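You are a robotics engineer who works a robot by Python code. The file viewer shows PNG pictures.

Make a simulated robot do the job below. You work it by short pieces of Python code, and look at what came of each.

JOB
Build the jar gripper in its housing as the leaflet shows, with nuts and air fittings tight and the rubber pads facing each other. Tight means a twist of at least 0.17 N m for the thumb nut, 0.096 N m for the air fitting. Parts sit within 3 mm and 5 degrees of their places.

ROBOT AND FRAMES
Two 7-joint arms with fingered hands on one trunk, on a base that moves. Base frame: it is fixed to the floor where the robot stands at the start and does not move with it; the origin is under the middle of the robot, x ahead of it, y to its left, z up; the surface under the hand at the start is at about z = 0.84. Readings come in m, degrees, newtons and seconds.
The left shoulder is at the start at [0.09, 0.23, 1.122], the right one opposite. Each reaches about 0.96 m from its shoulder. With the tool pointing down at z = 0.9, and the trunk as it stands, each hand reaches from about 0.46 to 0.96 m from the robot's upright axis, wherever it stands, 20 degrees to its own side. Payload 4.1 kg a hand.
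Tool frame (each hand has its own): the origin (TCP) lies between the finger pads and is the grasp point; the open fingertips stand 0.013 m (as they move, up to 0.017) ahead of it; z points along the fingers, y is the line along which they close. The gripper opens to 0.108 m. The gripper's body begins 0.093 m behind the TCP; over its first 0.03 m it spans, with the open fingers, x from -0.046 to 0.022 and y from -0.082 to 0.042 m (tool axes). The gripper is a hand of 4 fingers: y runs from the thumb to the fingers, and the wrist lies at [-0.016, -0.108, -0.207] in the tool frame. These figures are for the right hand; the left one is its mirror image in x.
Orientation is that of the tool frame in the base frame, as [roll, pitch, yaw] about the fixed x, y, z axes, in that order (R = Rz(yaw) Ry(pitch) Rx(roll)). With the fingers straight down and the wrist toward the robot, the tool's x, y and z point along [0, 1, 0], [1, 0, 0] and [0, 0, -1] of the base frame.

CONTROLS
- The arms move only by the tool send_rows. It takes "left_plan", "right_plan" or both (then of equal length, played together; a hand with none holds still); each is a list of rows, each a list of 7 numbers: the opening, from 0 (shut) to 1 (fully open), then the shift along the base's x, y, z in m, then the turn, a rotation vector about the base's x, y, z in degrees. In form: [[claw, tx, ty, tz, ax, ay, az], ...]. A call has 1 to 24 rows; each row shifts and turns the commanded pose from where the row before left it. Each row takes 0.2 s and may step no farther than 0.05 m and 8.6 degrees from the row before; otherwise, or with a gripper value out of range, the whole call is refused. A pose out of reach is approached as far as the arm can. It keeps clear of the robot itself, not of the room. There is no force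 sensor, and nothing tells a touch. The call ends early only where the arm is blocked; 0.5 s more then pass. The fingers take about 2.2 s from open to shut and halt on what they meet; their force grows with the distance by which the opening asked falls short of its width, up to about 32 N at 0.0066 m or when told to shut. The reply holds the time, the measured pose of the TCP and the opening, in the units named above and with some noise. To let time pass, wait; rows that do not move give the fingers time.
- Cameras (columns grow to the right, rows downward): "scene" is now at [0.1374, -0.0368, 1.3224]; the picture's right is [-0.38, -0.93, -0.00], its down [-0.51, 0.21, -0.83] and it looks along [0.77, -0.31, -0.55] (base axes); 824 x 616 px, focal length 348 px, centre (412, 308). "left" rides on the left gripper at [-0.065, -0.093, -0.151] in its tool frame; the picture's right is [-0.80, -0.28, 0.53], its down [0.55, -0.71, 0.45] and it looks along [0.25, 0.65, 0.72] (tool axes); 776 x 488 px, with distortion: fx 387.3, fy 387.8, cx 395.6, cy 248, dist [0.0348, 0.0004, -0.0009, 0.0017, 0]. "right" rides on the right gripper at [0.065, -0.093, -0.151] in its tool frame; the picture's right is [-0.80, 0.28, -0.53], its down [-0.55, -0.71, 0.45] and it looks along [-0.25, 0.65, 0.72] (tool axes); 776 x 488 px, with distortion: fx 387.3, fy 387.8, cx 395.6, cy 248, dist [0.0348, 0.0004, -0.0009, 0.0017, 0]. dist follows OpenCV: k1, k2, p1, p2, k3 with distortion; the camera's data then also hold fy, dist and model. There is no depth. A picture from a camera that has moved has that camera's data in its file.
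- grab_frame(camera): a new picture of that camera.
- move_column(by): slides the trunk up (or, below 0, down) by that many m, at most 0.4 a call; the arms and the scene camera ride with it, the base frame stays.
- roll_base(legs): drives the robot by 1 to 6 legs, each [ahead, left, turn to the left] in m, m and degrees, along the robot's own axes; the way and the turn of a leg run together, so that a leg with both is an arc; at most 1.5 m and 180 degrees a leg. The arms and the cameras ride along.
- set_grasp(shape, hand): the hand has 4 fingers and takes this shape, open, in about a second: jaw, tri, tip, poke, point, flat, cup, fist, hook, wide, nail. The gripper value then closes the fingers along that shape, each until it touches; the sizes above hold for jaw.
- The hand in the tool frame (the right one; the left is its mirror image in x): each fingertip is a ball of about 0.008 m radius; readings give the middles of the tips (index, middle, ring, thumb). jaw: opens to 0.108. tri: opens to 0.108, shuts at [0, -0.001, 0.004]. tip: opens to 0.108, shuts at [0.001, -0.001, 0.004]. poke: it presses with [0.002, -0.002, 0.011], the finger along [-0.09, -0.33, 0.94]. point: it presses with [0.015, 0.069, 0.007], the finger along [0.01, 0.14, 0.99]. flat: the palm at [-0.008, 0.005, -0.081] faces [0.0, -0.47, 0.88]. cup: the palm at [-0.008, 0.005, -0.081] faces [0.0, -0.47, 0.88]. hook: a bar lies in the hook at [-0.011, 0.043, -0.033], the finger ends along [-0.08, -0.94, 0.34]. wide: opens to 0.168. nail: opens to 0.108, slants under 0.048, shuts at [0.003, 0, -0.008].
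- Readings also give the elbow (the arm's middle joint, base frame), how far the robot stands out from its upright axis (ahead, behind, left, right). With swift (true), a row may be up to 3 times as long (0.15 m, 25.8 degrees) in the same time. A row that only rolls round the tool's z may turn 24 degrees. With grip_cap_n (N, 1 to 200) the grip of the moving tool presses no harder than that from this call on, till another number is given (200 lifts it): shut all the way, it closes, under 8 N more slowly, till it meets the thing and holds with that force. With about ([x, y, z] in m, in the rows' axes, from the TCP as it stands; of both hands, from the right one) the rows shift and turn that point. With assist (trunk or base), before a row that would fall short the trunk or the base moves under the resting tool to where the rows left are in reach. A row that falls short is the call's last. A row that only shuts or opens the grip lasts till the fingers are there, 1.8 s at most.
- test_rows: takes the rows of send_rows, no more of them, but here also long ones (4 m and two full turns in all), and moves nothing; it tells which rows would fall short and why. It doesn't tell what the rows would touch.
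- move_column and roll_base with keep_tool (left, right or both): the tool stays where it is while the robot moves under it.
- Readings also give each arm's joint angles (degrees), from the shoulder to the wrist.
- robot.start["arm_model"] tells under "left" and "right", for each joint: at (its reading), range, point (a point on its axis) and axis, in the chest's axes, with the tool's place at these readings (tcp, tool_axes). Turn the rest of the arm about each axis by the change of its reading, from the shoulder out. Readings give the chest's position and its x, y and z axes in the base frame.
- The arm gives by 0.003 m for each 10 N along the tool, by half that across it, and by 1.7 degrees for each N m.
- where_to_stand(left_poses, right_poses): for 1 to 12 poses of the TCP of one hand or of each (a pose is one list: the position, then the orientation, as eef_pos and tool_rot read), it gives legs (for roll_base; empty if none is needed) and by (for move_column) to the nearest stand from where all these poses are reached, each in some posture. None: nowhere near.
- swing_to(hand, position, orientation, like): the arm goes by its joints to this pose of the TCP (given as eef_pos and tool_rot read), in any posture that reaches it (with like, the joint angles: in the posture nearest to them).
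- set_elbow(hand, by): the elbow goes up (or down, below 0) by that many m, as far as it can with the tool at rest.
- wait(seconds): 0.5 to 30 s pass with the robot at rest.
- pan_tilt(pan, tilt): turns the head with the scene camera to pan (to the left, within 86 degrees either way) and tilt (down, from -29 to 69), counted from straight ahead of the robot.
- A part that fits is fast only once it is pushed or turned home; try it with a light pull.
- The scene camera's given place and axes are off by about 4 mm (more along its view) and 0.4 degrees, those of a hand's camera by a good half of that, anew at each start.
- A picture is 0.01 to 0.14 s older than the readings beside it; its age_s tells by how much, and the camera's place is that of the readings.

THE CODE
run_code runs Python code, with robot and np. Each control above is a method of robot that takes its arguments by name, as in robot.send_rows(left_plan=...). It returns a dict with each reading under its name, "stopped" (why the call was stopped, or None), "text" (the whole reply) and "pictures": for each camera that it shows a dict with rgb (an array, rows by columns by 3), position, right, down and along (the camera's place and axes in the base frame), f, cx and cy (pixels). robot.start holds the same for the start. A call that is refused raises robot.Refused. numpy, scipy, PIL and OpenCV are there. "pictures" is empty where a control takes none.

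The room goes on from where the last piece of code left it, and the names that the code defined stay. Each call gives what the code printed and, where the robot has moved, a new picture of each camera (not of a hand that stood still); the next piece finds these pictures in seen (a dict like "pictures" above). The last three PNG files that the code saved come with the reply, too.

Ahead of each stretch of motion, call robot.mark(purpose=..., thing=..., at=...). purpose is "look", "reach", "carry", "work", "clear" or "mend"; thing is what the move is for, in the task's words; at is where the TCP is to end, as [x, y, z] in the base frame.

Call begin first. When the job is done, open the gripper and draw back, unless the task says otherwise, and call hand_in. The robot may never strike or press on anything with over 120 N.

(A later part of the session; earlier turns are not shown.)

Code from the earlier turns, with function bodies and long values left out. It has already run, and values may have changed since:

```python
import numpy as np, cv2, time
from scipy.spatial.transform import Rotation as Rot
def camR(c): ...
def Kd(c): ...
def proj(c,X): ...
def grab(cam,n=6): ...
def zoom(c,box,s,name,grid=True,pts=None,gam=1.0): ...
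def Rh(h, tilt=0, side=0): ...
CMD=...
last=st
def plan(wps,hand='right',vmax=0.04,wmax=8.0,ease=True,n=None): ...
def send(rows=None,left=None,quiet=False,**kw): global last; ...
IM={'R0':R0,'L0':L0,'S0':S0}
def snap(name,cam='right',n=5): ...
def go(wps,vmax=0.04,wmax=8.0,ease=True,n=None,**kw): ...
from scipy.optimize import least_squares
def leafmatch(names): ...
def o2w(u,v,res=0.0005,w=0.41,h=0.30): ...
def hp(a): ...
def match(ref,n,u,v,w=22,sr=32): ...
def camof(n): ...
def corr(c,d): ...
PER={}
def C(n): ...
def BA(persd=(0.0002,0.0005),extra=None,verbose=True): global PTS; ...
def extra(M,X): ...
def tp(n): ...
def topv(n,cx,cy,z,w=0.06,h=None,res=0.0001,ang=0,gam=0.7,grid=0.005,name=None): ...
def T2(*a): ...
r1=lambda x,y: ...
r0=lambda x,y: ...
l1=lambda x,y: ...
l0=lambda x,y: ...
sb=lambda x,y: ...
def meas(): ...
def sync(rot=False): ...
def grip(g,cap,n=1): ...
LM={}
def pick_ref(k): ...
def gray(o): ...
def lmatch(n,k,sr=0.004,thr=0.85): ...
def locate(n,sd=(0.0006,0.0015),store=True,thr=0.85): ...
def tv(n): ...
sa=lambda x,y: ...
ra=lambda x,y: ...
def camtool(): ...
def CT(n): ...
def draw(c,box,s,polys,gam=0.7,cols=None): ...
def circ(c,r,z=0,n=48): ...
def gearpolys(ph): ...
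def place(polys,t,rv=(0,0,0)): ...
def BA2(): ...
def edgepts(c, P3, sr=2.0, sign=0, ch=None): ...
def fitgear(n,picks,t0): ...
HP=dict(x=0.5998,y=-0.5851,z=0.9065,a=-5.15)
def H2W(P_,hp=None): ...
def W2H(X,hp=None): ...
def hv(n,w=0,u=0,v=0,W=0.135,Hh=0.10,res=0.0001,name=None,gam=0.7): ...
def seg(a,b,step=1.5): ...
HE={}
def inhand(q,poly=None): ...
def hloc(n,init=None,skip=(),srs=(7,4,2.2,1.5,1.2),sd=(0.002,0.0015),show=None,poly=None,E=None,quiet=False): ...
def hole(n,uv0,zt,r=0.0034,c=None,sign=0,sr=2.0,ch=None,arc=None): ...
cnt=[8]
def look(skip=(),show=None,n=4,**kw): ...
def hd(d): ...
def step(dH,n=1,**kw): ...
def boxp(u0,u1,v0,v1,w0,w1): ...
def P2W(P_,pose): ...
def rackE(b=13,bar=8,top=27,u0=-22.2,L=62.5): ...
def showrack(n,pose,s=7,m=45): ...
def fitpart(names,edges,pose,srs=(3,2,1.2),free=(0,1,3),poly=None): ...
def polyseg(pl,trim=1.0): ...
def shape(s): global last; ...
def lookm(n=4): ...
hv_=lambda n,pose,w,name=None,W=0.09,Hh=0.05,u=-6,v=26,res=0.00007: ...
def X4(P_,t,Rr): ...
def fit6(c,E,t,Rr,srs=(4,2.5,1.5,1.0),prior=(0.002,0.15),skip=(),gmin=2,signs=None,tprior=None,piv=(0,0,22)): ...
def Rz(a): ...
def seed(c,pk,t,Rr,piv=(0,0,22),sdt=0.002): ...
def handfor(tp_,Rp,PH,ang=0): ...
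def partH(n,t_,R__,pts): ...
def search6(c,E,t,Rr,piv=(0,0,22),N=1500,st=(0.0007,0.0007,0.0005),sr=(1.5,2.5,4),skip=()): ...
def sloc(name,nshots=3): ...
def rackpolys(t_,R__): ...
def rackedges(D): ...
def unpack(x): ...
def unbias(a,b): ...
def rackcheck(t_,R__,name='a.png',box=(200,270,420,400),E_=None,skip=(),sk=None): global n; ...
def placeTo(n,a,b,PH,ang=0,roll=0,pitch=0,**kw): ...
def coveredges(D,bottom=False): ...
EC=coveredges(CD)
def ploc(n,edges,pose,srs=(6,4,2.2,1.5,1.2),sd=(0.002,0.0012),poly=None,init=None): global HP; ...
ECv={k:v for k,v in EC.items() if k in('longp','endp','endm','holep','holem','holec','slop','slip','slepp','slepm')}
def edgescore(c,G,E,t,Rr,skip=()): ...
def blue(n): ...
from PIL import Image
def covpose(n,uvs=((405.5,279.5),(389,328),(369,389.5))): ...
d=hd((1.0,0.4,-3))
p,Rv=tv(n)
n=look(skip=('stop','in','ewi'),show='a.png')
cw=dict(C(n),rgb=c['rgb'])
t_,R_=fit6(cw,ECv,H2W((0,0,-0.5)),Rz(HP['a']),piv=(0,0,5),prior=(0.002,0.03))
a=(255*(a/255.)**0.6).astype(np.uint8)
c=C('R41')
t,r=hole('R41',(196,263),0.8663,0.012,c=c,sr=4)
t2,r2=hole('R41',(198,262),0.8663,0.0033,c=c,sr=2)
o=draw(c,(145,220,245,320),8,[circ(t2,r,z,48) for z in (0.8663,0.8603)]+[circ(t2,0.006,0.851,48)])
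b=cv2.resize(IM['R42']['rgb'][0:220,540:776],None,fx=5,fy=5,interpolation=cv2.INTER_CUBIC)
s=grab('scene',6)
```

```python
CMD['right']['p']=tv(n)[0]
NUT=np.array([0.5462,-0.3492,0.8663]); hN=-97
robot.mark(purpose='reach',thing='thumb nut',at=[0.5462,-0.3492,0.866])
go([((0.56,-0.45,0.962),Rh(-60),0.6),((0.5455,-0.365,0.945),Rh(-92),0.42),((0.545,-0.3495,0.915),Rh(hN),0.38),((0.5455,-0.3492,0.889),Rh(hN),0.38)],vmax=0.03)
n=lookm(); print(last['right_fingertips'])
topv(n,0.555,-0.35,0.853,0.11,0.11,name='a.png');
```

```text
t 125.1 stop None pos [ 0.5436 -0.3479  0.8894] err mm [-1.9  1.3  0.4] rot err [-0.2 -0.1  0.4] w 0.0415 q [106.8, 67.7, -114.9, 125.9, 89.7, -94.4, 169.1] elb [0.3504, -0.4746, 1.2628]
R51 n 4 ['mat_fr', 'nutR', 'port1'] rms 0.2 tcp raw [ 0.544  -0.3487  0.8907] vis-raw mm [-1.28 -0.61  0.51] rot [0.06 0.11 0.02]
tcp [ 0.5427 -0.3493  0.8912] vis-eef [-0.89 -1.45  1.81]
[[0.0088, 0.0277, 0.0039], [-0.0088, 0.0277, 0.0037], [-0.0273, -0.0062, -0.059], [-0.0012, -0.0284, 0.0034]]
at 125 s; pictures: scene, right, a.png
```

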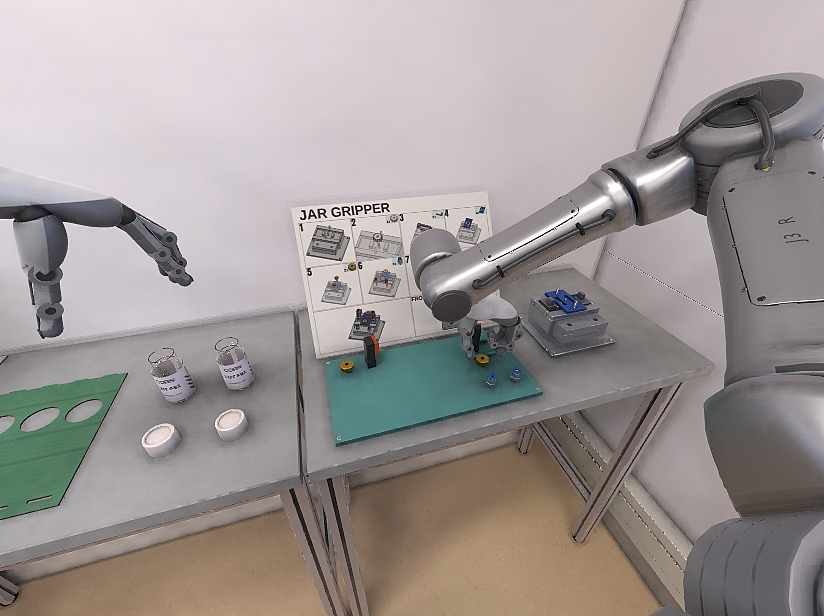

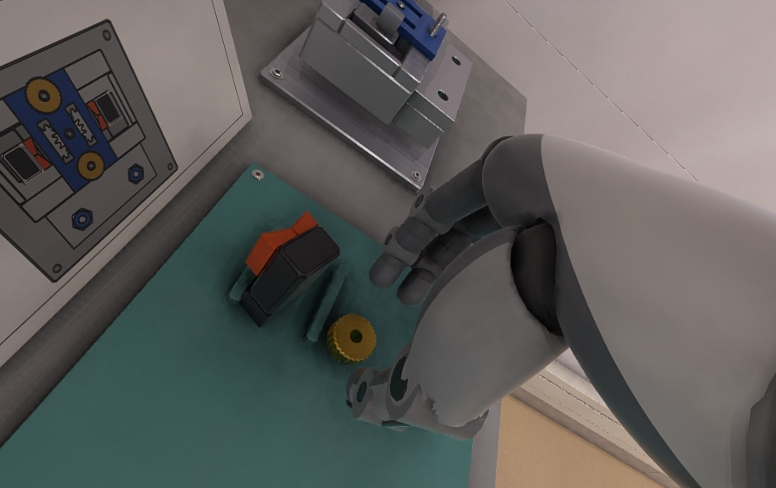

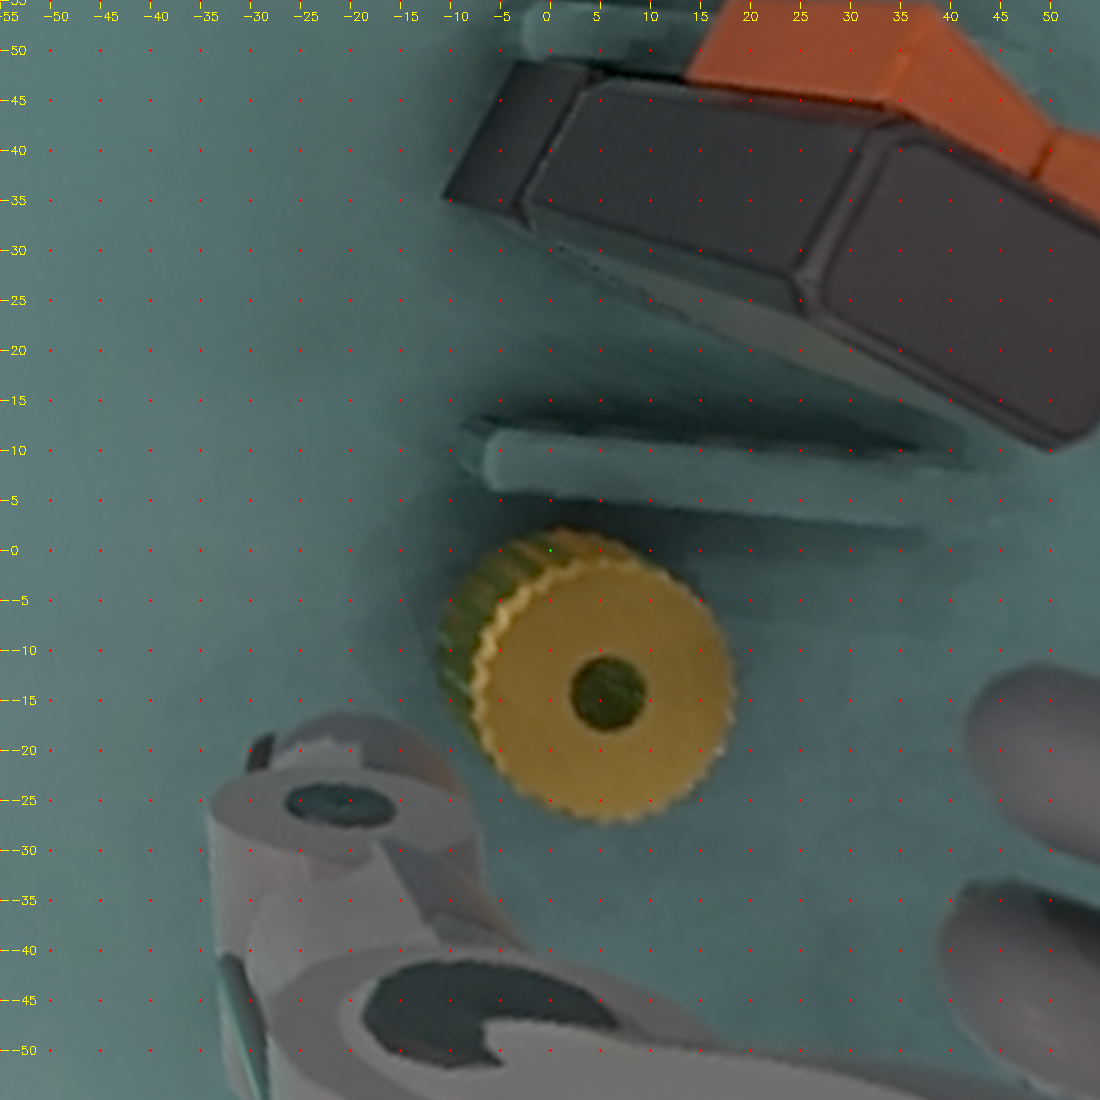

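```python
t,r=hole(n,(356.5,336.5),0.8663,0.0036,c=C(n),sr=2); print(t,r)
CMD['right']['p']=tv(n)[0]
go([((t[0]-0.0003,t[1],0.879),None,0.35),((t[0]-0.0003,t[1],0.8662),None,0.31)],vmax=0.008)
grip(0.1,9)
LM.pop('nutR',None)
n=lookm()
def nutT(n,uv,zt):
    t,r=hole(n,uv,zt,0.0036,sr=2.5); print('nut bore in tool',(t*1e3).round(2),round(r*1e3,2)); return t
Image.fromarray(zoom(IM[n]['rgb'],(310,250,460,400),6) if False else cv2.resize(IM[n]['rgb'][250:400,310:460],None,fx=6,fy=6,interpolation=cv2.INTER_CUBIC)).save('a.png')
```

```text
[ 0.5459 -0.3492  0.8663] 0.003531118092526559
t 126.3 stop None pos [ 0.5477 -0.3496  0.864 ] err mm [ 2.1 -0.4 -2.2] rot err [-0.3 -0.1  0.4] w 0.0351 q [104.3, 65.9, -116.4, 124.7, 87.2, -92.1, 170.3] elb [0.3585, -0.4717, 1.251]
t 127.6 stop None pos [ 0.5481 -0.3493  0.8642] err mm [ 2.5 -0.1 -2. ] rot err [-0.2 -0.1  0.4] w 0.0189 q [104.3, 65.9, -116.4, 124.6, 87.3, -92.1, 170.3] elb [0.3585, -0.4717, 1.251]
[[0.0088, 0.0166, 0.0039], [-0.0083, 0.0162, 0.0044], [-0.0275, -0.0093, -0.0648], [0.0002, -0.0176, 0.0031]]
R52 n 3 ['mat_fr', 'port1'] rms 0.11 tcp raw [ 0.5476 -0.3481  0.8659] vis-raw mm [-1.16 -1.39  0.69] rot [ 0.06  0.03 -0.04]
tcp [ 0.5465 -0.3495  0.8665] vis-eef [-1.62 -0.18  2.34]
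at 128 s; pictures: scene, right, a.png
```

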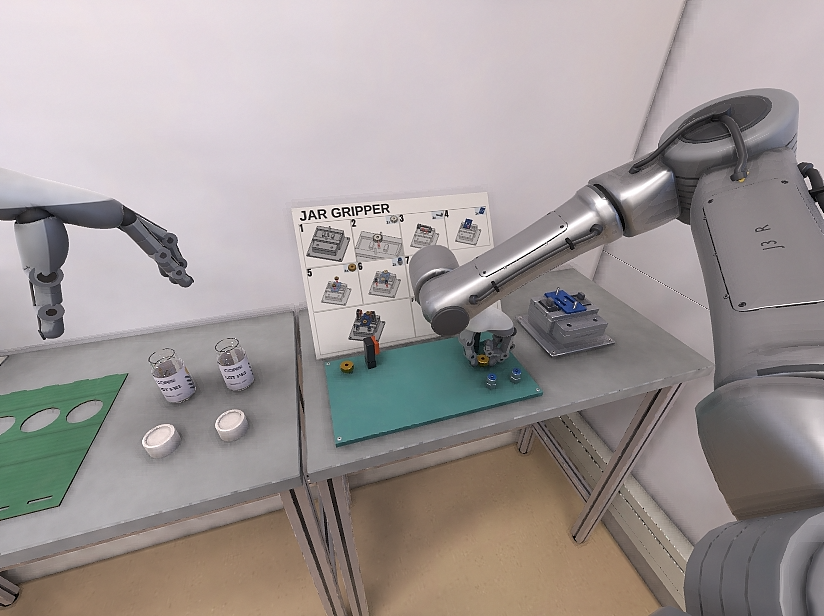

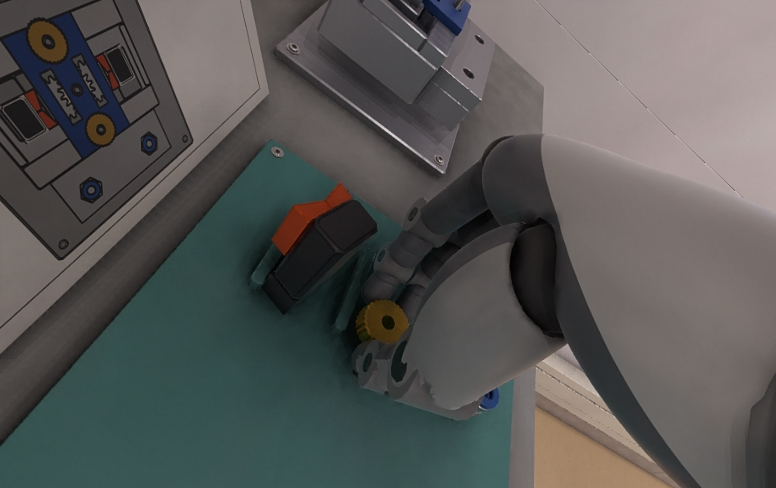

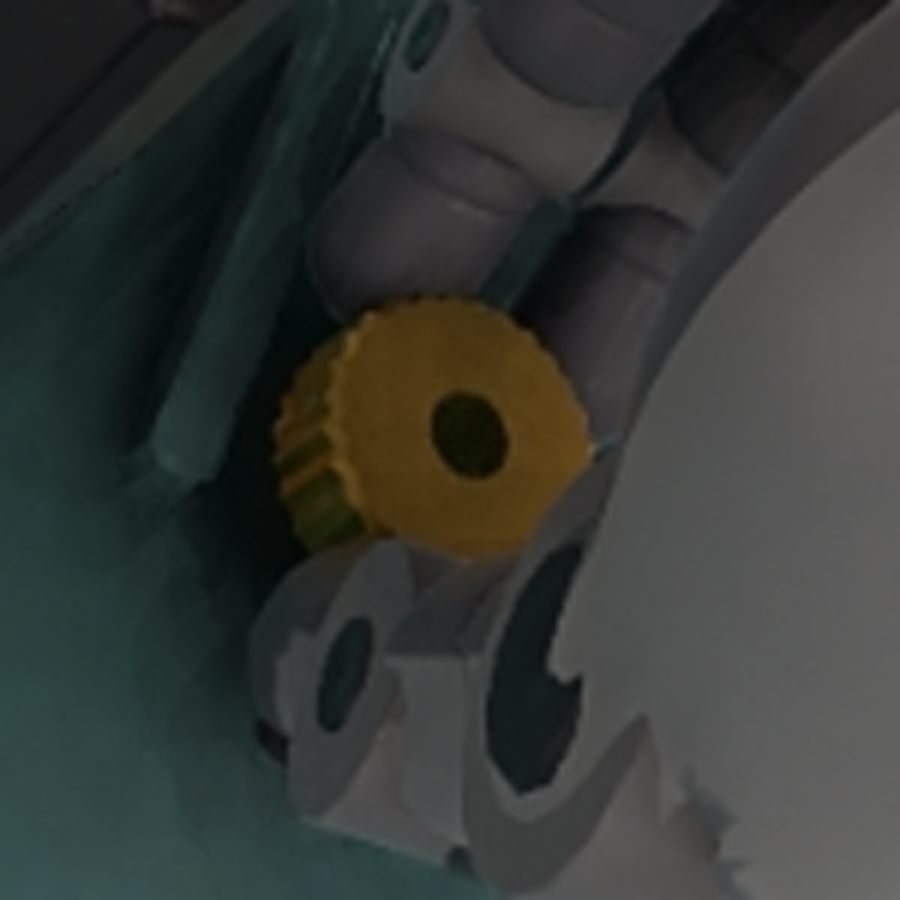

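```python
zt=tv(n)[0][2]-0.8663; tN=nutT(n,(388,322.5),zt); tN0=tN.copy()
def rimfit(n,t,R0=0.0116,arcs=((20,170),),sr=2.5):
    c=CT(n); im=c['rgb'].astype(np.float32); v=np.clip(2.5*(im[...,0]-im[...,2]),0,255).astype(np.uint8); return dict(c,rgb=np.dstack([v]*3))
Image.fromarray(draw(CT(n),(340,280,430,370),10,[circ(tN,0.012,zt,48),circ(tN,0.0036,zt,48),circ(tN,0.012,zt+0.0095,48)])).save('a.png')
h0=105
SF=H2W((29.9,0,0)); SN=H2W((-29.9,0,0))
Tn=H2W((29.9,0,43))-Rh(h0)@tN
wps=[((0.545,-0.351,0.905),None,None),((0.545,-0.37,0.95),Rh(-85),None),((0.585,-0.49,0.975),Rh(10),None),(Tn+[0,0.004,0.015],Rh(h0-4),None),(Tn,Rh(h0),None)]
rows=plan(wps,vmax=0.03,wmax=8.4); print(len(rows))
def merge(rows,k):
    out=[]
    for i in range(0,len(rows),k):
        rr=np.array(rows[i:i+k]); Rr=Rot.identity()
        for r in rr: Rr=Rot.from_rotvec(r[4:],degrees=True)*Rr
        out.append([float(rr[-1,0]),*map(float,rr[:,1:4].sum(0)),*map(float,Rr.as_rotvec(degrees=True))])
    return out
mr=merge(rows,3)
for tot in (240,280,310):
    print(tot,robot.test_rows(right_plan=mr+[[0.1,0,0,0,0,0,-tot/10]]*10)['text'])
```

```text
nut bore in tool [-0.94  1.05  0.24] 3.54
27
240 right hand would fall short: row 9, 10 (row 9: joint 6 at its end (1 is at the shoulder); short by 0.012 m and 8.0 degrees; another posture of the arm reaches the last pose; with assist the robot looks for a place from which the rows are in reach)
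right fingertips at the last pose, as now bent (base frame): [[0.627, -0.607, 0.944], [0.614, -0.594, 0.944], [0.618, -0.564, 1.012], [0.644, -0.577, 0.945]]
280 right hand would fall short: row 9, 10 (row 9: joint 6 at its end (1 is at the shoulder); short by 0.012 m and 8.0 degrees; the last pose is in reach with the trunk moved by 0.05 m; with assist the robot looks for a place from which the rows are in reach)
right fingertips at the last pose, as now bent (base frame): [[0.617, -0.599, 0.944], [0.615, -0.582, 0.944], [0.637, -0.561, 1.012], [0.649, -0.587, 0.945]]
310 right hand would fall short: row 9, 10, 19 (row 9: joint 6 at its end (1 is at the shoulder); short by 0.012 m and 8.0 degrees; no clear posture reaches the last pose from here; it does with the base 0.1 m ahead and 0.0 to the left; it does with the tool turned by [-13.0, -27.0, 0.0] degrees about the base axes; with assist the robot looks for a place from which the rows are in reach)
right fingertips at the last pose, as now bent (base frame): [[0.614, -0.59, 0.944], [0.621, -0.574, 0.944], [0.651, -0.568, 1.012], [0.647, -0.596, 0.945]]
at 128 s; pictures: scene, a.png
```

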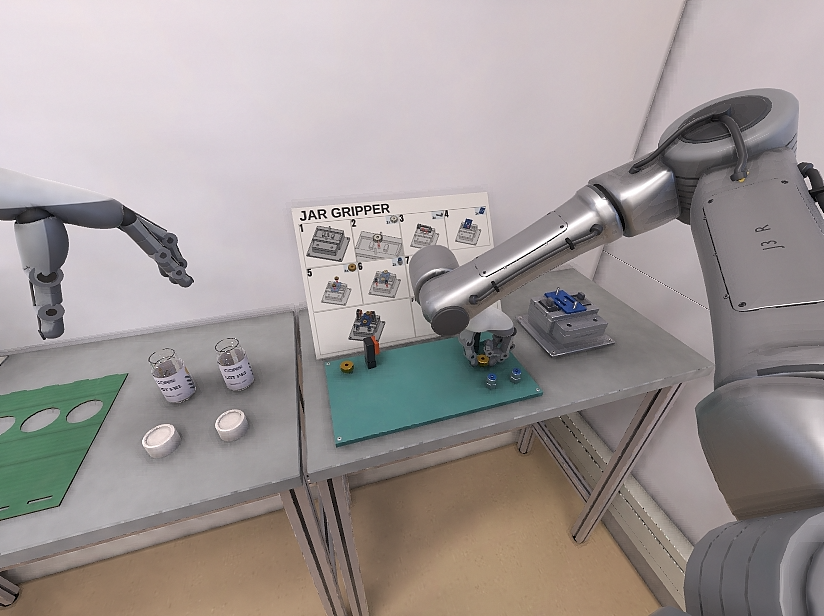

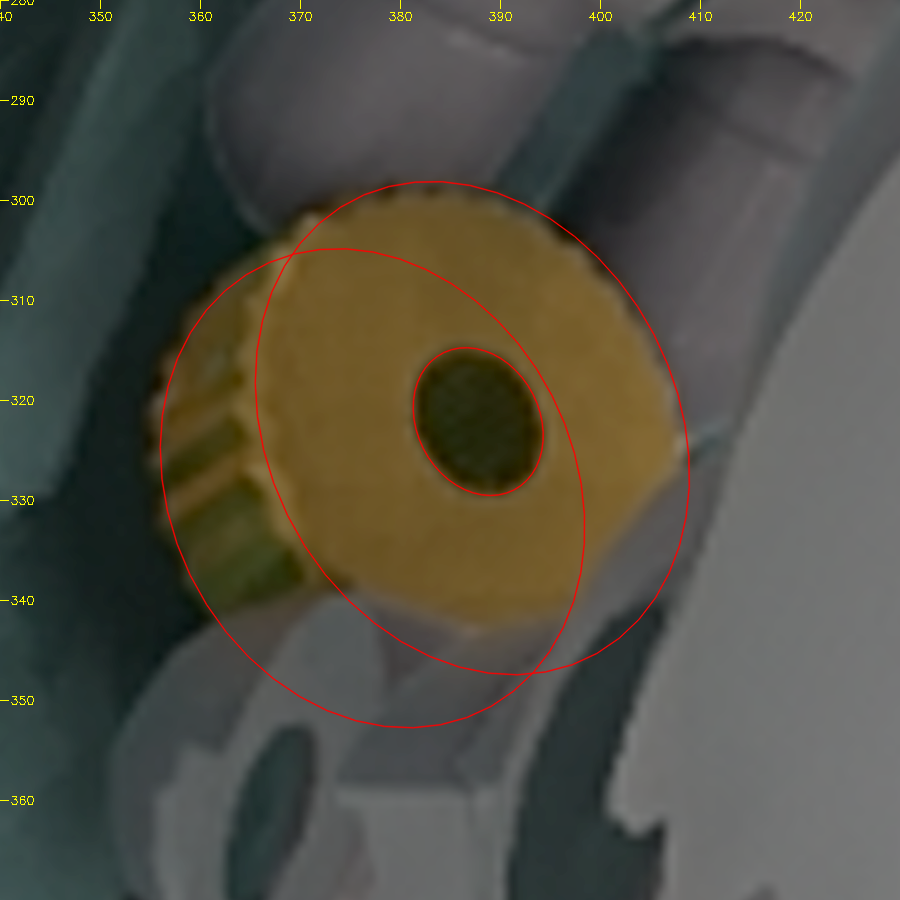

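```python
h0=85
Tn=H2W((29.9,0,43))-Rh(h0)@tN
wps=[((0.545,-0.351,0.905),None,None),((0.545,-0.37,0.95),Rh(-85),None),((0.585,-0.49,0.975),Rh(0),None),(Tn+[0,0.004,0.015],Rh(h0-4),None),(Tn,Rh(h0),None)]
CMD['right']['p']=tv(n)[0]
rows=plan(wps,vmax=0.03,wmax=8.4); mr=merge(rows,3); print(len(rows))
tx=[robot.test_rows(right_plan=mr+[[0.1,0,0,0,0,0,-tot/10]]*10)['text'] for tot in (240,270)]; print(tx)
if 'every row is in reach' in tx[0]:
    robot.mark(purpose='carry',thing='thumb nut',at=[float(x) for x in H2W((29.9,0,35))])
    send(rows)
    n=look(skip=('stop','in','ewi','outm'),show='a.png')
    tN=nutT(n,(388,322.5),zt); p,Rv=tv(n); print(W2H(p+Rv@tN),last['right_fingertips'])
```

```text
25
['every row is in reach\nright fingertips at the last pose, as now bent (base frame): [[0.62, -0.603, 0.944], [0.612, -0.587, 0.944], [0.626, -0.56, 1.012], [0.646, -0.581, 0.945]]', 'right hand would fall short: row 19 (row 19: joint 6 at its end (1 is at the shoulder); short by 0.002 m and 11.0 degrees; no clear posture reaches the last pose from here; it does with the base 0.1 m ahead and 0.0 to the left; it does with the tool turned by [-2.0, -30.0, 0.0] degrees about the base axes; with assist the robot looks for a place from which the rows are in reach)\nright fingertips at the last pose, as now bent (base frame): [[0.614, -0.596, 0.944], [0.615, -0.578, 0.944], [0.641, -0.562, 1.012], [0.648, -0.59, 0.945]]']
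t 134.5 stop None pos [ 0.6317 -0.5873  0.9485] err mm [ 3.1  1.5 -1.2] rot err [0.4 0.4 0.2] w 0.0167 q [85.8, 69.8, -90.5, 34.1, 144.6, -99.7, -100.5] elb [0.3495, -0.5121, 1.1795]
R53 pts 146 med 0.1 tcp(H) [29.    1.63 43.77] vis-raw [-2.92  1.31  1.3 ] vis-eef [-2.87  1.22  1.77] rot [ 0.   -0.    0.03]
nut bore in tool [-0.74 -0.1   0.24] 3.56
[29.7392  1.5346 43.5228] [[0.0088, 0.0166, 0.0039], [-0.0083, 0.0162, 0.0044], [-0.0262, -0.0037, -0.0712], [0.0002, -0.0176, 0.0031]]
at 135 s; pictures: scene, right, a.png
```

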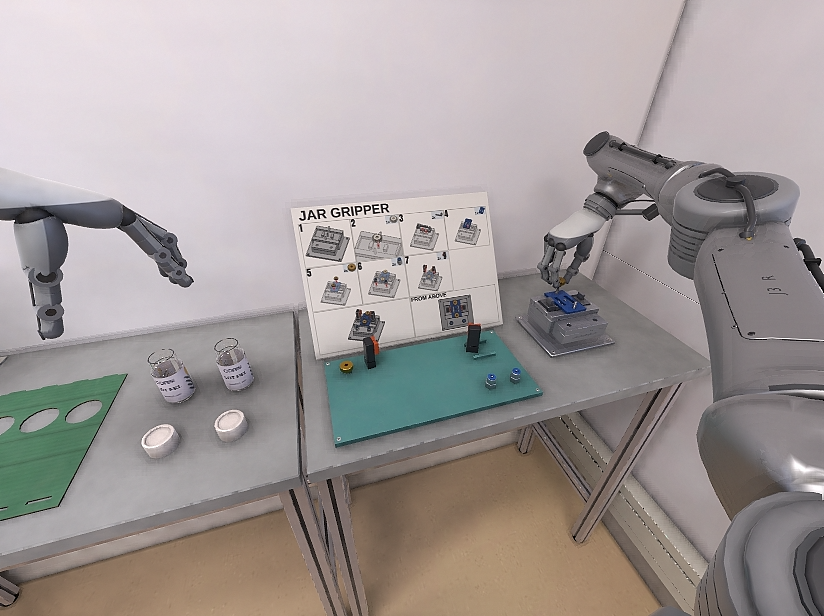

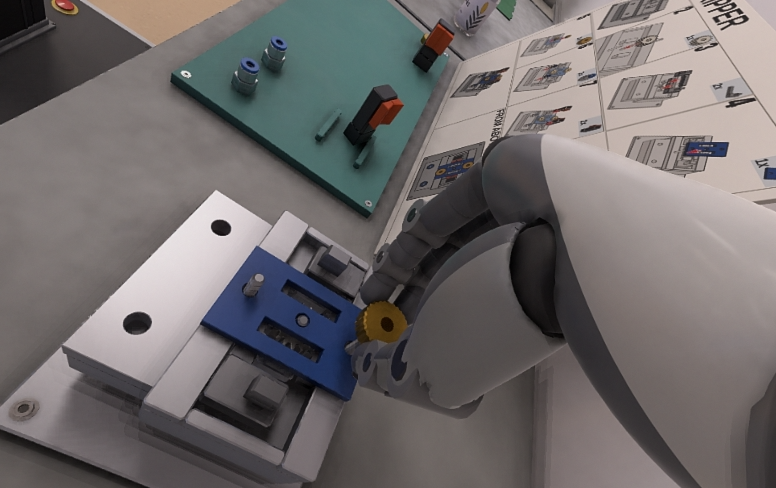

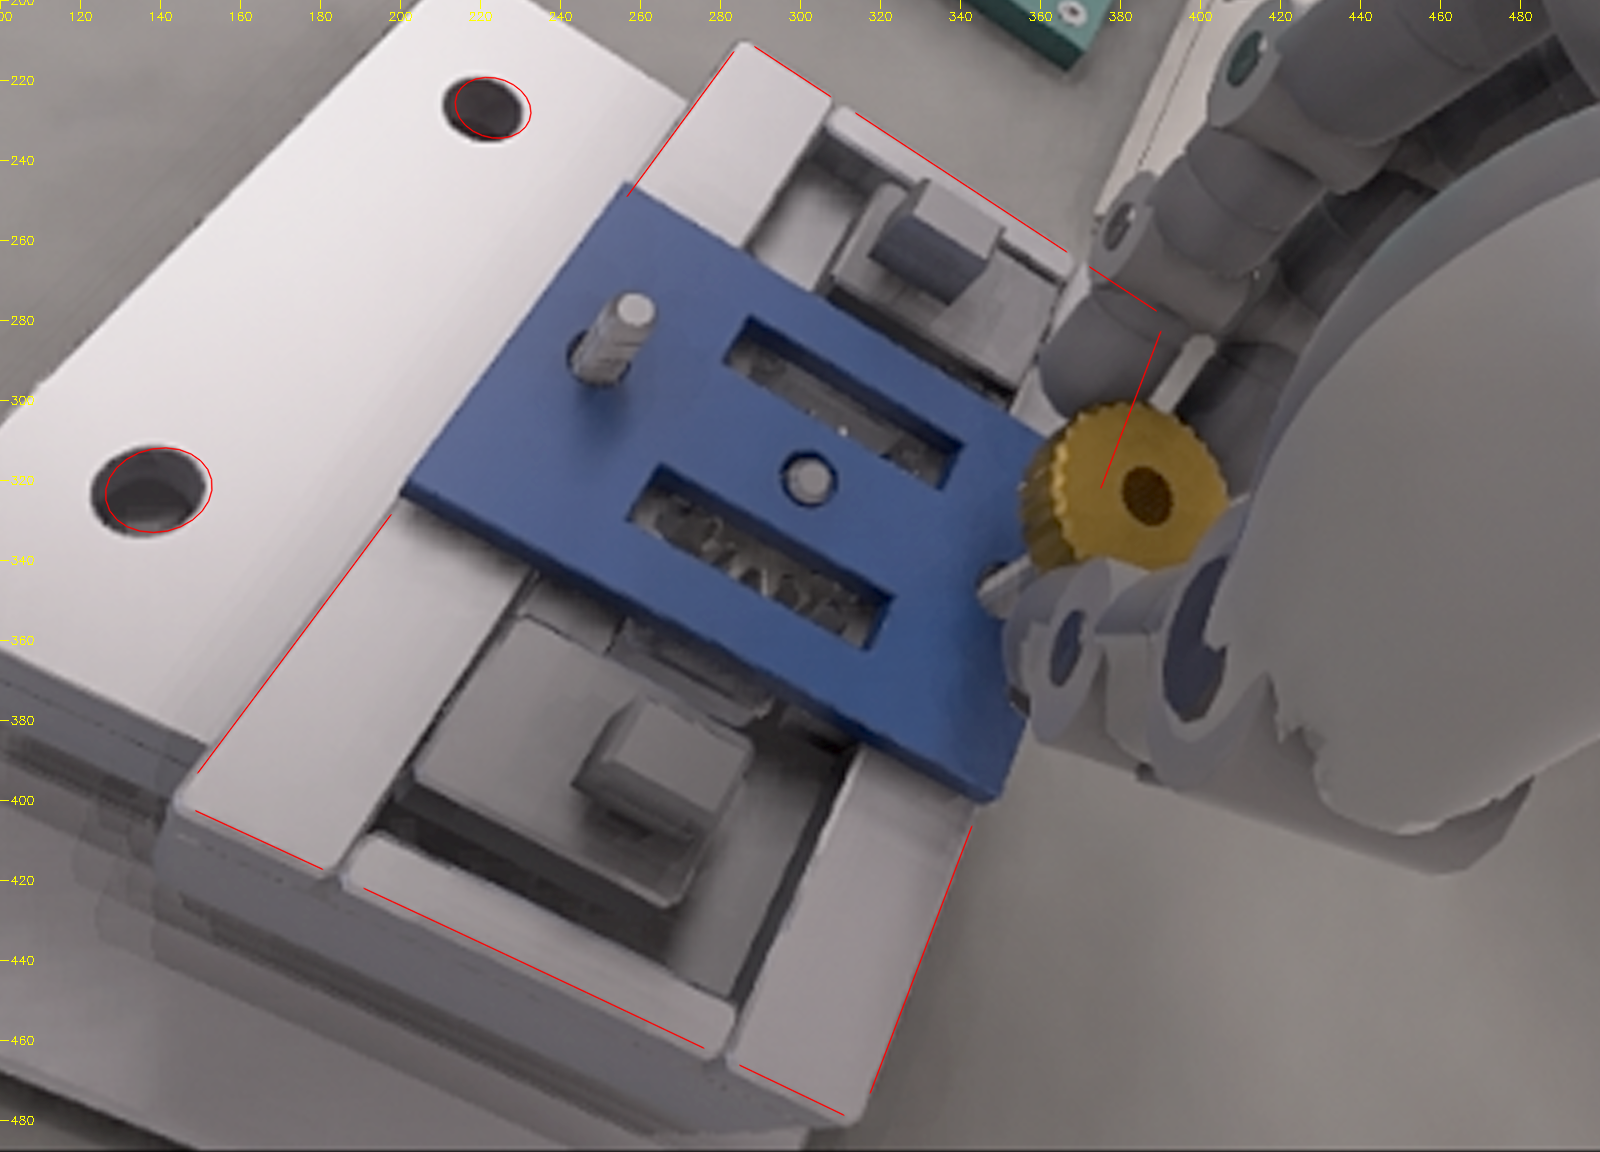

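```python
print({k:(v[0].round(1).tolist(),v[-1].round(1).tolist(),len(v)) for k,v in HE.items()})
def ploc2(n,pts,sd=(0.004,0.0008),quiet=False):
    """pts: list of (H point, uv)"""
    PER.pop(n,None); base=C(n); X=H2W(np.array([a for a,b in pts],float)); U=np.array([b for a,b in pts],float)
    s=least_squares(lambda d:np.r_[(proj(corr(base,d),X)-U).ravel()/0.3,d/np.repeat(sd,3)],np.zeros(6),x_scale=1e-3); PER[n]=s.x
    if not quiet: print(n,'res',(proj(C(n),X)-U).round(2).tolist(),'tcp(H)',W2H(tv(n)[0]).round(2),'vis-eef',((tv(n)[0]-IM[n]['state']['right_eef_pos'])*1e3).round(2),np.degrees(s.x[3:]).round(2))
def cfit(n,uv,w,r,sr=2.0,sign=0):
    c=C(n); t,r=hole(n,uv,HP['z']+w*1e-3,r*1e-3,c=c,sr=sr,sign=sign); return proj(c,t[None])[0],W2H(t),r*1e3
F53={k:cfit('R53',uv,w,r) for k,uv,w,r in (('p1',(220.5,227),-9.35,5),('p2',(137,323),-9.35,5),('sn',(259,277.3),20,2.1),('ax',(303,320.5),6.5,2.1))}
print(F53)
for nn,L in (('R48',(('sf',(404.5,277.3),20),('sn',(369.3,384.8),20),('p1',(240.5,442),-9.35))),('R49',(('sf',(423.5,267.8),20),('sn',(389,379.7),20),('ax',(392,326.5),6.5),('p1',(252,441.5),-9.35))),('R50',(('sf',(392,294),20),('sn',(370,396),20),('ax',(369.3,347.5),6.5),('p1',(262,455),-9.35)))):
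    print(nn,{k:cfit(nn,uv,w,5 if k[0]=='p' else 2.1,sr=1.5)[1:] for k,uv,w in L})
```

```text
{'outFL': ([40.0, 26.0, -0.6], [40.0, 57.0, -0.6], 20), 'outmFL': ([40.0, 2.0, -0.6], [40.0, 24.0, -0.6], 14), 'inFL': ([22.6, 26.0, -0.6], [22.6, 52.0, -0.6], 17), 'inmFL': ([22.6, 2.0, -0.6], [22.6, 24.0, -0.6], 14), 'endFL': ([24.5, 60.0, -0.6], [38.0, 60.0, -0.6], 9), 'stopuFL': ([10.0, 18.0, -0.6], [10.0, 24.0, -0.6], 6), 'outFR': ([40.0, -26.0, -0.6], [40.0, -57.0, -0.6], 20), 'outmFR': ([40.0, -2.0, -0.6], [40.0, -24.0, -0.6], 14), 'inFR': ([22.6, -26.0, -0.6], [22.6, -52.0, -0.6], 17), 'inmFR': ([22.6, -2.0, -0.6], [22.6, -24.0, -0.6], 14), 'endFR': ([24.5, -60.0, -0.6], [38.0, -60.0, -0.6], 9), 'stopuFR': ([10.0, -18.0, -0.6], [10.0, -24.0, -0.6], 6), 'outNL': ([-40.0, 26.0, -0.6], [-40.0, 57.0, -0.6], 20), 'outmNL': ([-40.0, 2.0, -0.6], [-40.0, 24.0, -0.6], 14), 'inNL': ([-22.6, 26.0, -0.6], [-22.6, 52.0, -0.6], 17), 'inmNL': ([-22.6, 2.0, -0.6], [-22.6, 24.0, -0.6], 14), 'endNL': ([-24.5, 60.0, -0.6], [-38.0, 60.0, -0.6], 9), 'stopuNL': ([-10.0, 18.0, -0.6], [-10.0, 24.0, -0.6], 6), 'outNR': ([-40.0, -26.0, -0.6], [-40.0, -57.0, -0.6], 20), 'outmNR': ([-40.0, -2.0, -0.6], [-40.0, -24.0, -0.6], 14), 'inNR': ([-22.6, -26.0, -0.6], [-22.6, -52.0, -0.6], 17), 'inmNR': ([-22.6, -2.0, -0.6], [-22.6, -24.0, -0.6], 14), 'endNR': ([-24.5, -60.0, -0.6], [-38.0, -60.0, -0.6], 9), 'stopuNR': ([-10.0, -18.0, -0.6], [-10.0, -24.0, -0.6], 6), 'ewiL': ([-20.0, 54.0, -0.6], [20.0, 54.0, -0.6], 26), 'ewoL': ([-20.0, 60.0, -0.6], [20.0, 60.0, -0.6], 26), 'stopoL': ([-8.0, 26.0, -0.6], [8.0, 26.0, -0.6], 16), 'stopiL': ([-8.0, 16.0, -0.6], [8.0, 16.0, -0.6], 16), 'portL': ([-57.0, 32.3, -9.4], [-57.0, 32.3, -9.4], 25), 'ewiR': ([-20.0, -54.0, -0.6], [20.0, -54.0, -0.6], 26), 'ewoR': ([-20.0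, -60.0, -0.6], [20.0, -60.0, -0.6], 26), 'stopoR': ([-8.0, -26.0, -0.6], [8.0, -26.0, -0.6], 16), 'stopiR': ([-8.0, -16.0, -0.6], [8.0, -16.0, -0.6], 16), 'portR': ([-57.0, -32.3, -9.4], [-57.0, -32.3, -9.4], 25)}
{'p1': (array([220.7091, 227.2517]), array([-62.8027,  31.1788,  -9.35  ]), np.float64(5.205541705687998)), 'p2': (array([137.0975, 322.6642]), array([-62.705 , -32.9537,  -9.35  ]), np.float64(5.264188698066782)), 'sn': (array([258.8754, 277.2571]), array([-30.5311,   0.9281,  20.    ]), np.float64(2.0022647966383684)), 'ax': (array([302.1246, 320.0374]), array([-0.5218, -0.139 ,  6.5   ]), np.float64(2.78292019287055))}
R48 {'sf': (array([30.9828, -1.1651, 20.    ]), np.float64(2.6691995477832884)), 'sn': (array([-28.9715,  -0.9739,  20.    ]), np.float64(2.0223979373888374)), 'p1': (array([-62.2705,  32.1824,  -9.35  ]), np.float64(5.013110220292726))}
R49 {'sf': (array([31.3312, -1.1711, 20.    ]), np.float64(2.247930172579404)), 'sn': (array([-28.9339,  -0.8025,  20.    ]), np.float64(2.001158437790635)), 'ax': (array([ 0.207 , -0.0729,  6.5   ]), np.float64(2.9005976980354946)), 'p1': (array([-62.2562,  32.2154,  -9.35  ]), np.float64(4.983934558018949))}
R50 {'sf': (array([31.0318, -0.903 , 20.    ]), np.float64(2.346885028352486)), 'sn': (array([-29.8214,  -0.8997,  20.    ]), np.float64(2.5728073948378105)), 'ax': (array([ 0.151 , -0.0372,  6.5   ]), np.float64(2.780752195042249)), 'p1': (array([-62.1968,  32.2958,  -9.35  ]), np.float64(5.003088616125096))}
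at 135 s; pictures: none, as the robot has not moved
```

```python
RF={'pL':((-62.2,32.25,-9.35),5.05),'pR':((-62.2,-32.25,-9.35),5.05),'sn':((-30,0,22),2.0),'sf':((30,0,22),2.0),'ax':((0,0,6.5),2.8)}
def rloc(n,keys,init=None,sr=(3,1.5),quiet=False,**kw):
    for k_,s_ in enumerate(sr):
        pts=[]
        for k in keys:
            X,r=RF[k]; uv=proj(C(n),H2W(X)[None])[0] if (init is None or k_>0 or k not in init) else init[k]
            q,Y,rr=cfit(n,uv,X[2],r,sr=s_ if r>3 else min(s_,1.5))
            if abs(rr-r)<0.45: pts.append((X,q))
            else: print('drop',k,rr)
        ploc2(n,pts,quiet=quiet or k_<len(sr)-1,**kw)
rloc('R53',('pL','pR','sn','ax'),init={'sn':(259,277.3)})
p,Rv=tv(n); print(W2H(p+Rv@tN))
Image.fromarray(draw(C(n),(100,200,500,488),4,[H2W(P_) for k,P_ in HE.items() if not any(k.startswith(s) for s in ('stop','in','ewi','outm'))]+[P2W(e,[*H2W((0,0,0)),HP['a']]) for e in EC.values()])).save('a.png')
Image.fromarray(draw(CT(n),(340,280,430,370),10,[circ(tN+[0,0,0],0.012,zt+0.0008,48),circ(tN,0.0036,zt,48),circ(tN,0.012,zt+0.0103,48)])).save('b.png')
```

```text
R53 res [[0.62, -0.73], [0.06, -0.36], [-0.38, 0.47], [-0.23, 0.55]] tcp(H) [29.54  2.21 43.47] vis-eef [-2.28  1.75  1.47] [0.   0.02 0.06]
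[30.2826  2.113  43.2253]
at 135 s; pictures: a.png, b.png
```

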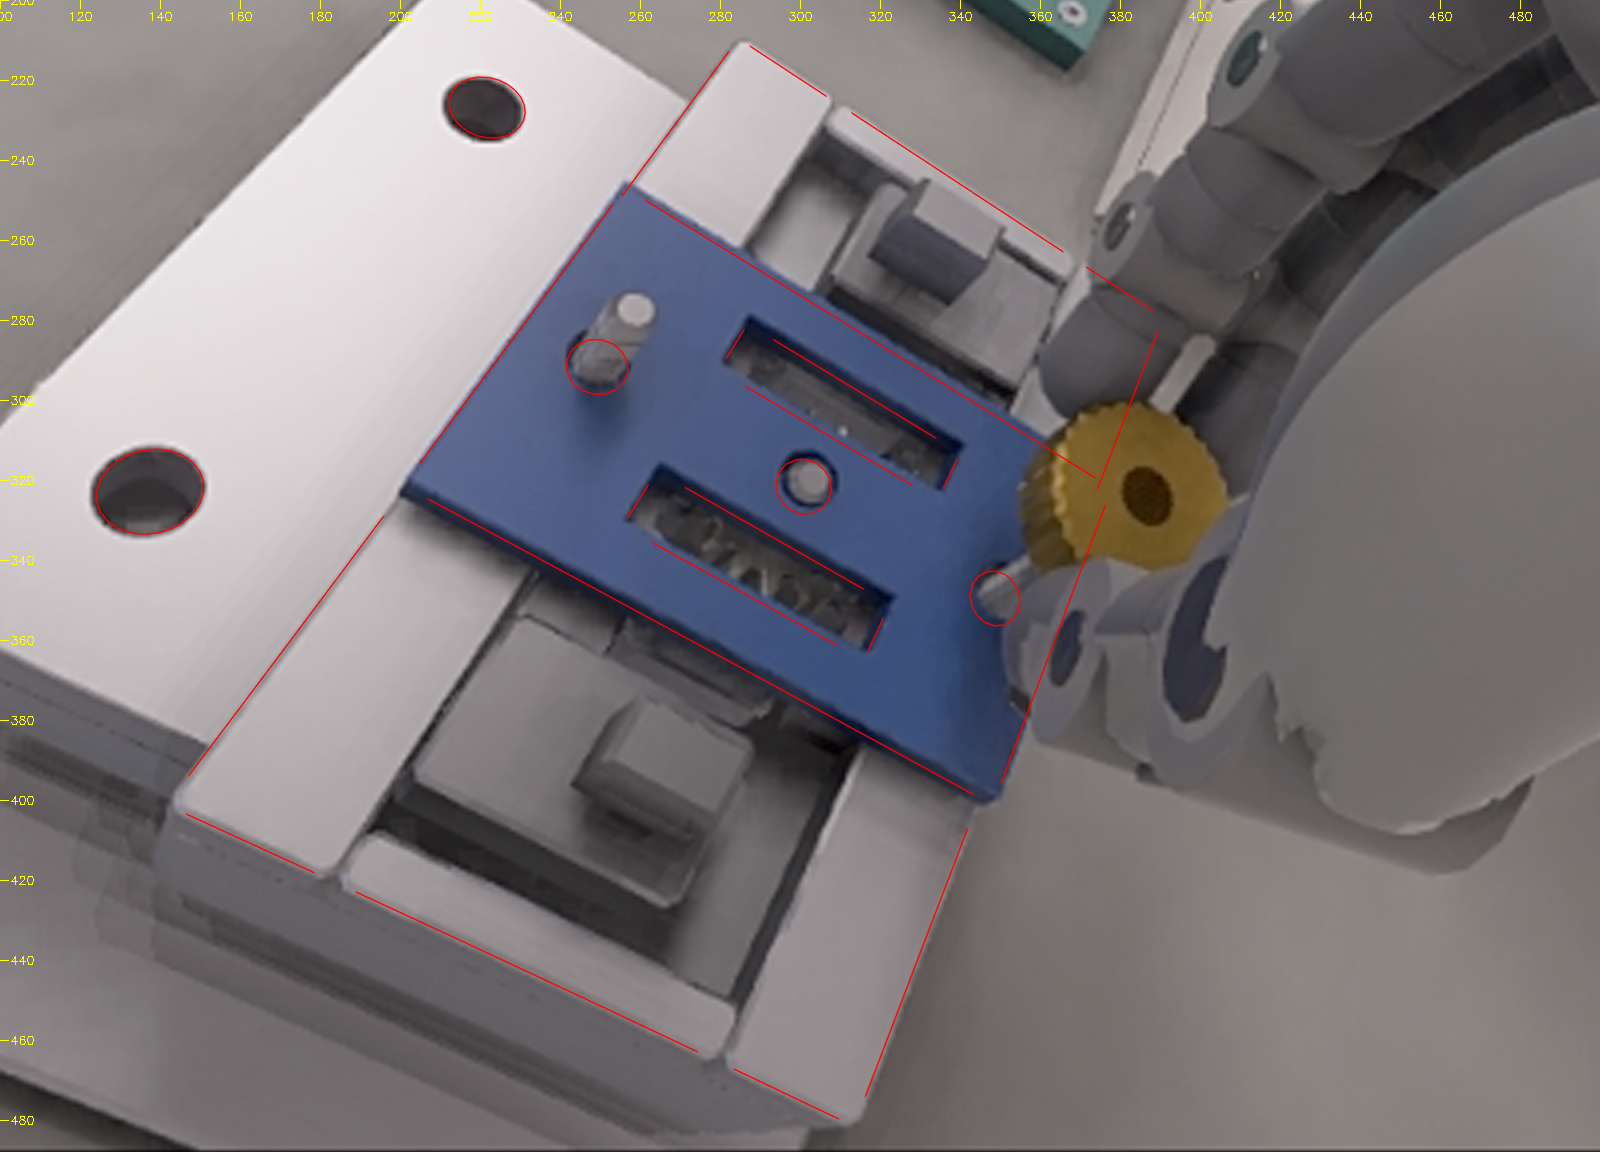

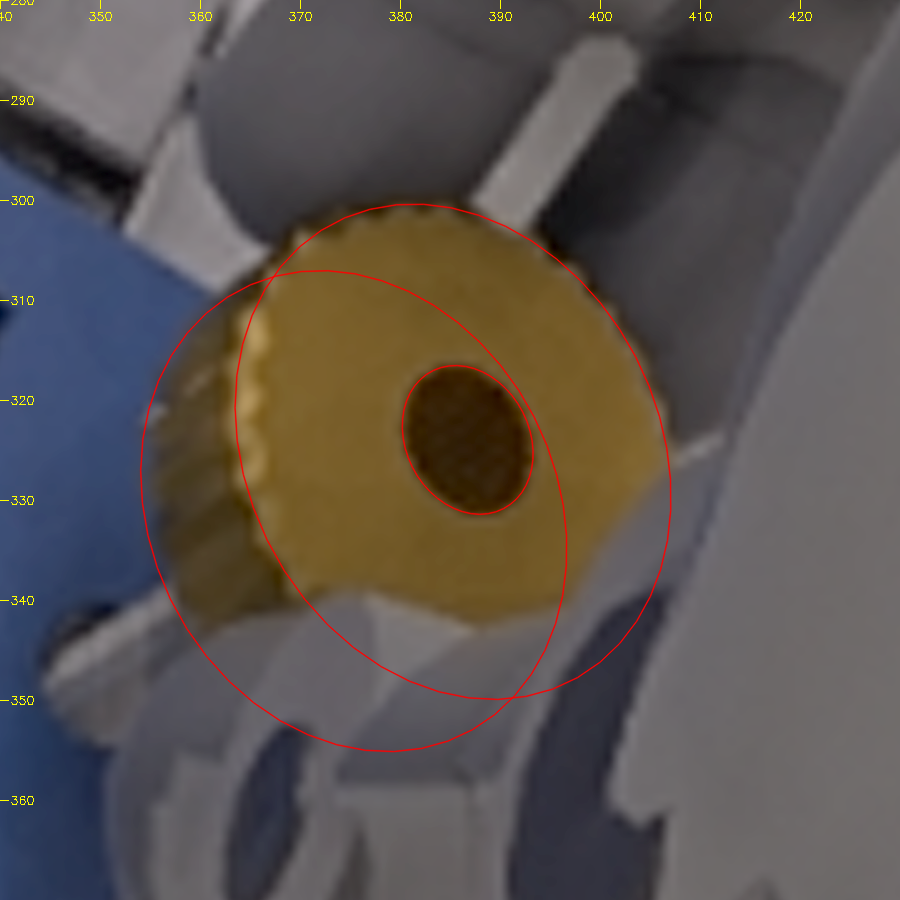

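```python
RF['pL']=((-62.4,32.4,-10),5.1); RF['pR']=((-62.4,-32.2,-10),5.1)
rloc('R53',('pL','pR','sn','ax'),init={'sn':(259,277.3)})
p,Rv=tv(n); X=W2H(p+Rv@tN); print(X); CMD['right']['p']=p
step((30-X[0],-X[1],-4.0),2)
def look2(keys,edge=True,skip=('stop','in','ewi','outm'),**kw):
    cnt[0]+=1; nme='R%d'%cnt[0]; snap(nme,n=4)
    base=C(nme); d=np.zeros(6); d[:3]=camR(base).T@(CMD['right']['p']-tp(nme)[0]); PER[nme]=d
    rloc(nme,keys,sr=(4,2.5,1.5),**kw); return nme
n=look2(('pL','pR','sn','ax'))
tN=nutT(n,(387,324),zt); p,Rv=tv(n); print(W2H(p+Rv@tN),last['right_fingertips'])
def studs(w=(6,22)): return [H2W(np.array([[u+3*np.cos(t),3*np.sin(t),w_] for t in np.linspace(0,6.3,30)])) for u in (-30,30) for w_ in w]
Image.fromarray(draw(C(n),(230,250,430,380),7,studs())).save('a.png')
```

```text
R53 res [[0.4, -0.51], [0.01, -0.38], [-0.21, 0.41], [-0.16, 0.44]] tcp(H) [29.5   2.02 43.72] vis-eef [-2.34  1.57  1.72] [0.   0.02 0.05]
[30.2386  1.9288 43.4693]
t 135.4 stop None pos [ 0.6303 -0.5898  0.9439] err mm [ 1.4 -2.2 -2.3] rot err [0.4 0.4 0.2] w 0.0168 q [85.2, 69.7, -90.2, 33.7, 144.5, -99.7, -101.0] elb [0.3496, -0.5101, 1.1779]
drop sn 2.933752100793487
R54 res [[0.4, -0.45], [-0.07, -0.45], [-0.07, 0.46], [-0.22, 0.41]] tcp(H) [28.37 -0.73 38.57] vis-eef [-2.31  1.43  1.17] [-0.    0.01  0.05]
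nut bore in tool [-0.76 -0.09  0.24] 3.55
[29.1235 -0.8101 38.3255] [[0.0088, 0.0166, 0.0039], [-0.0083, 0.0162, 0.0044], [-0.0262, -0.0037, -0.0712], [0.0002, -0.0176, 0.0031]]
at 135 s; pictures: scene, right, a.png
```

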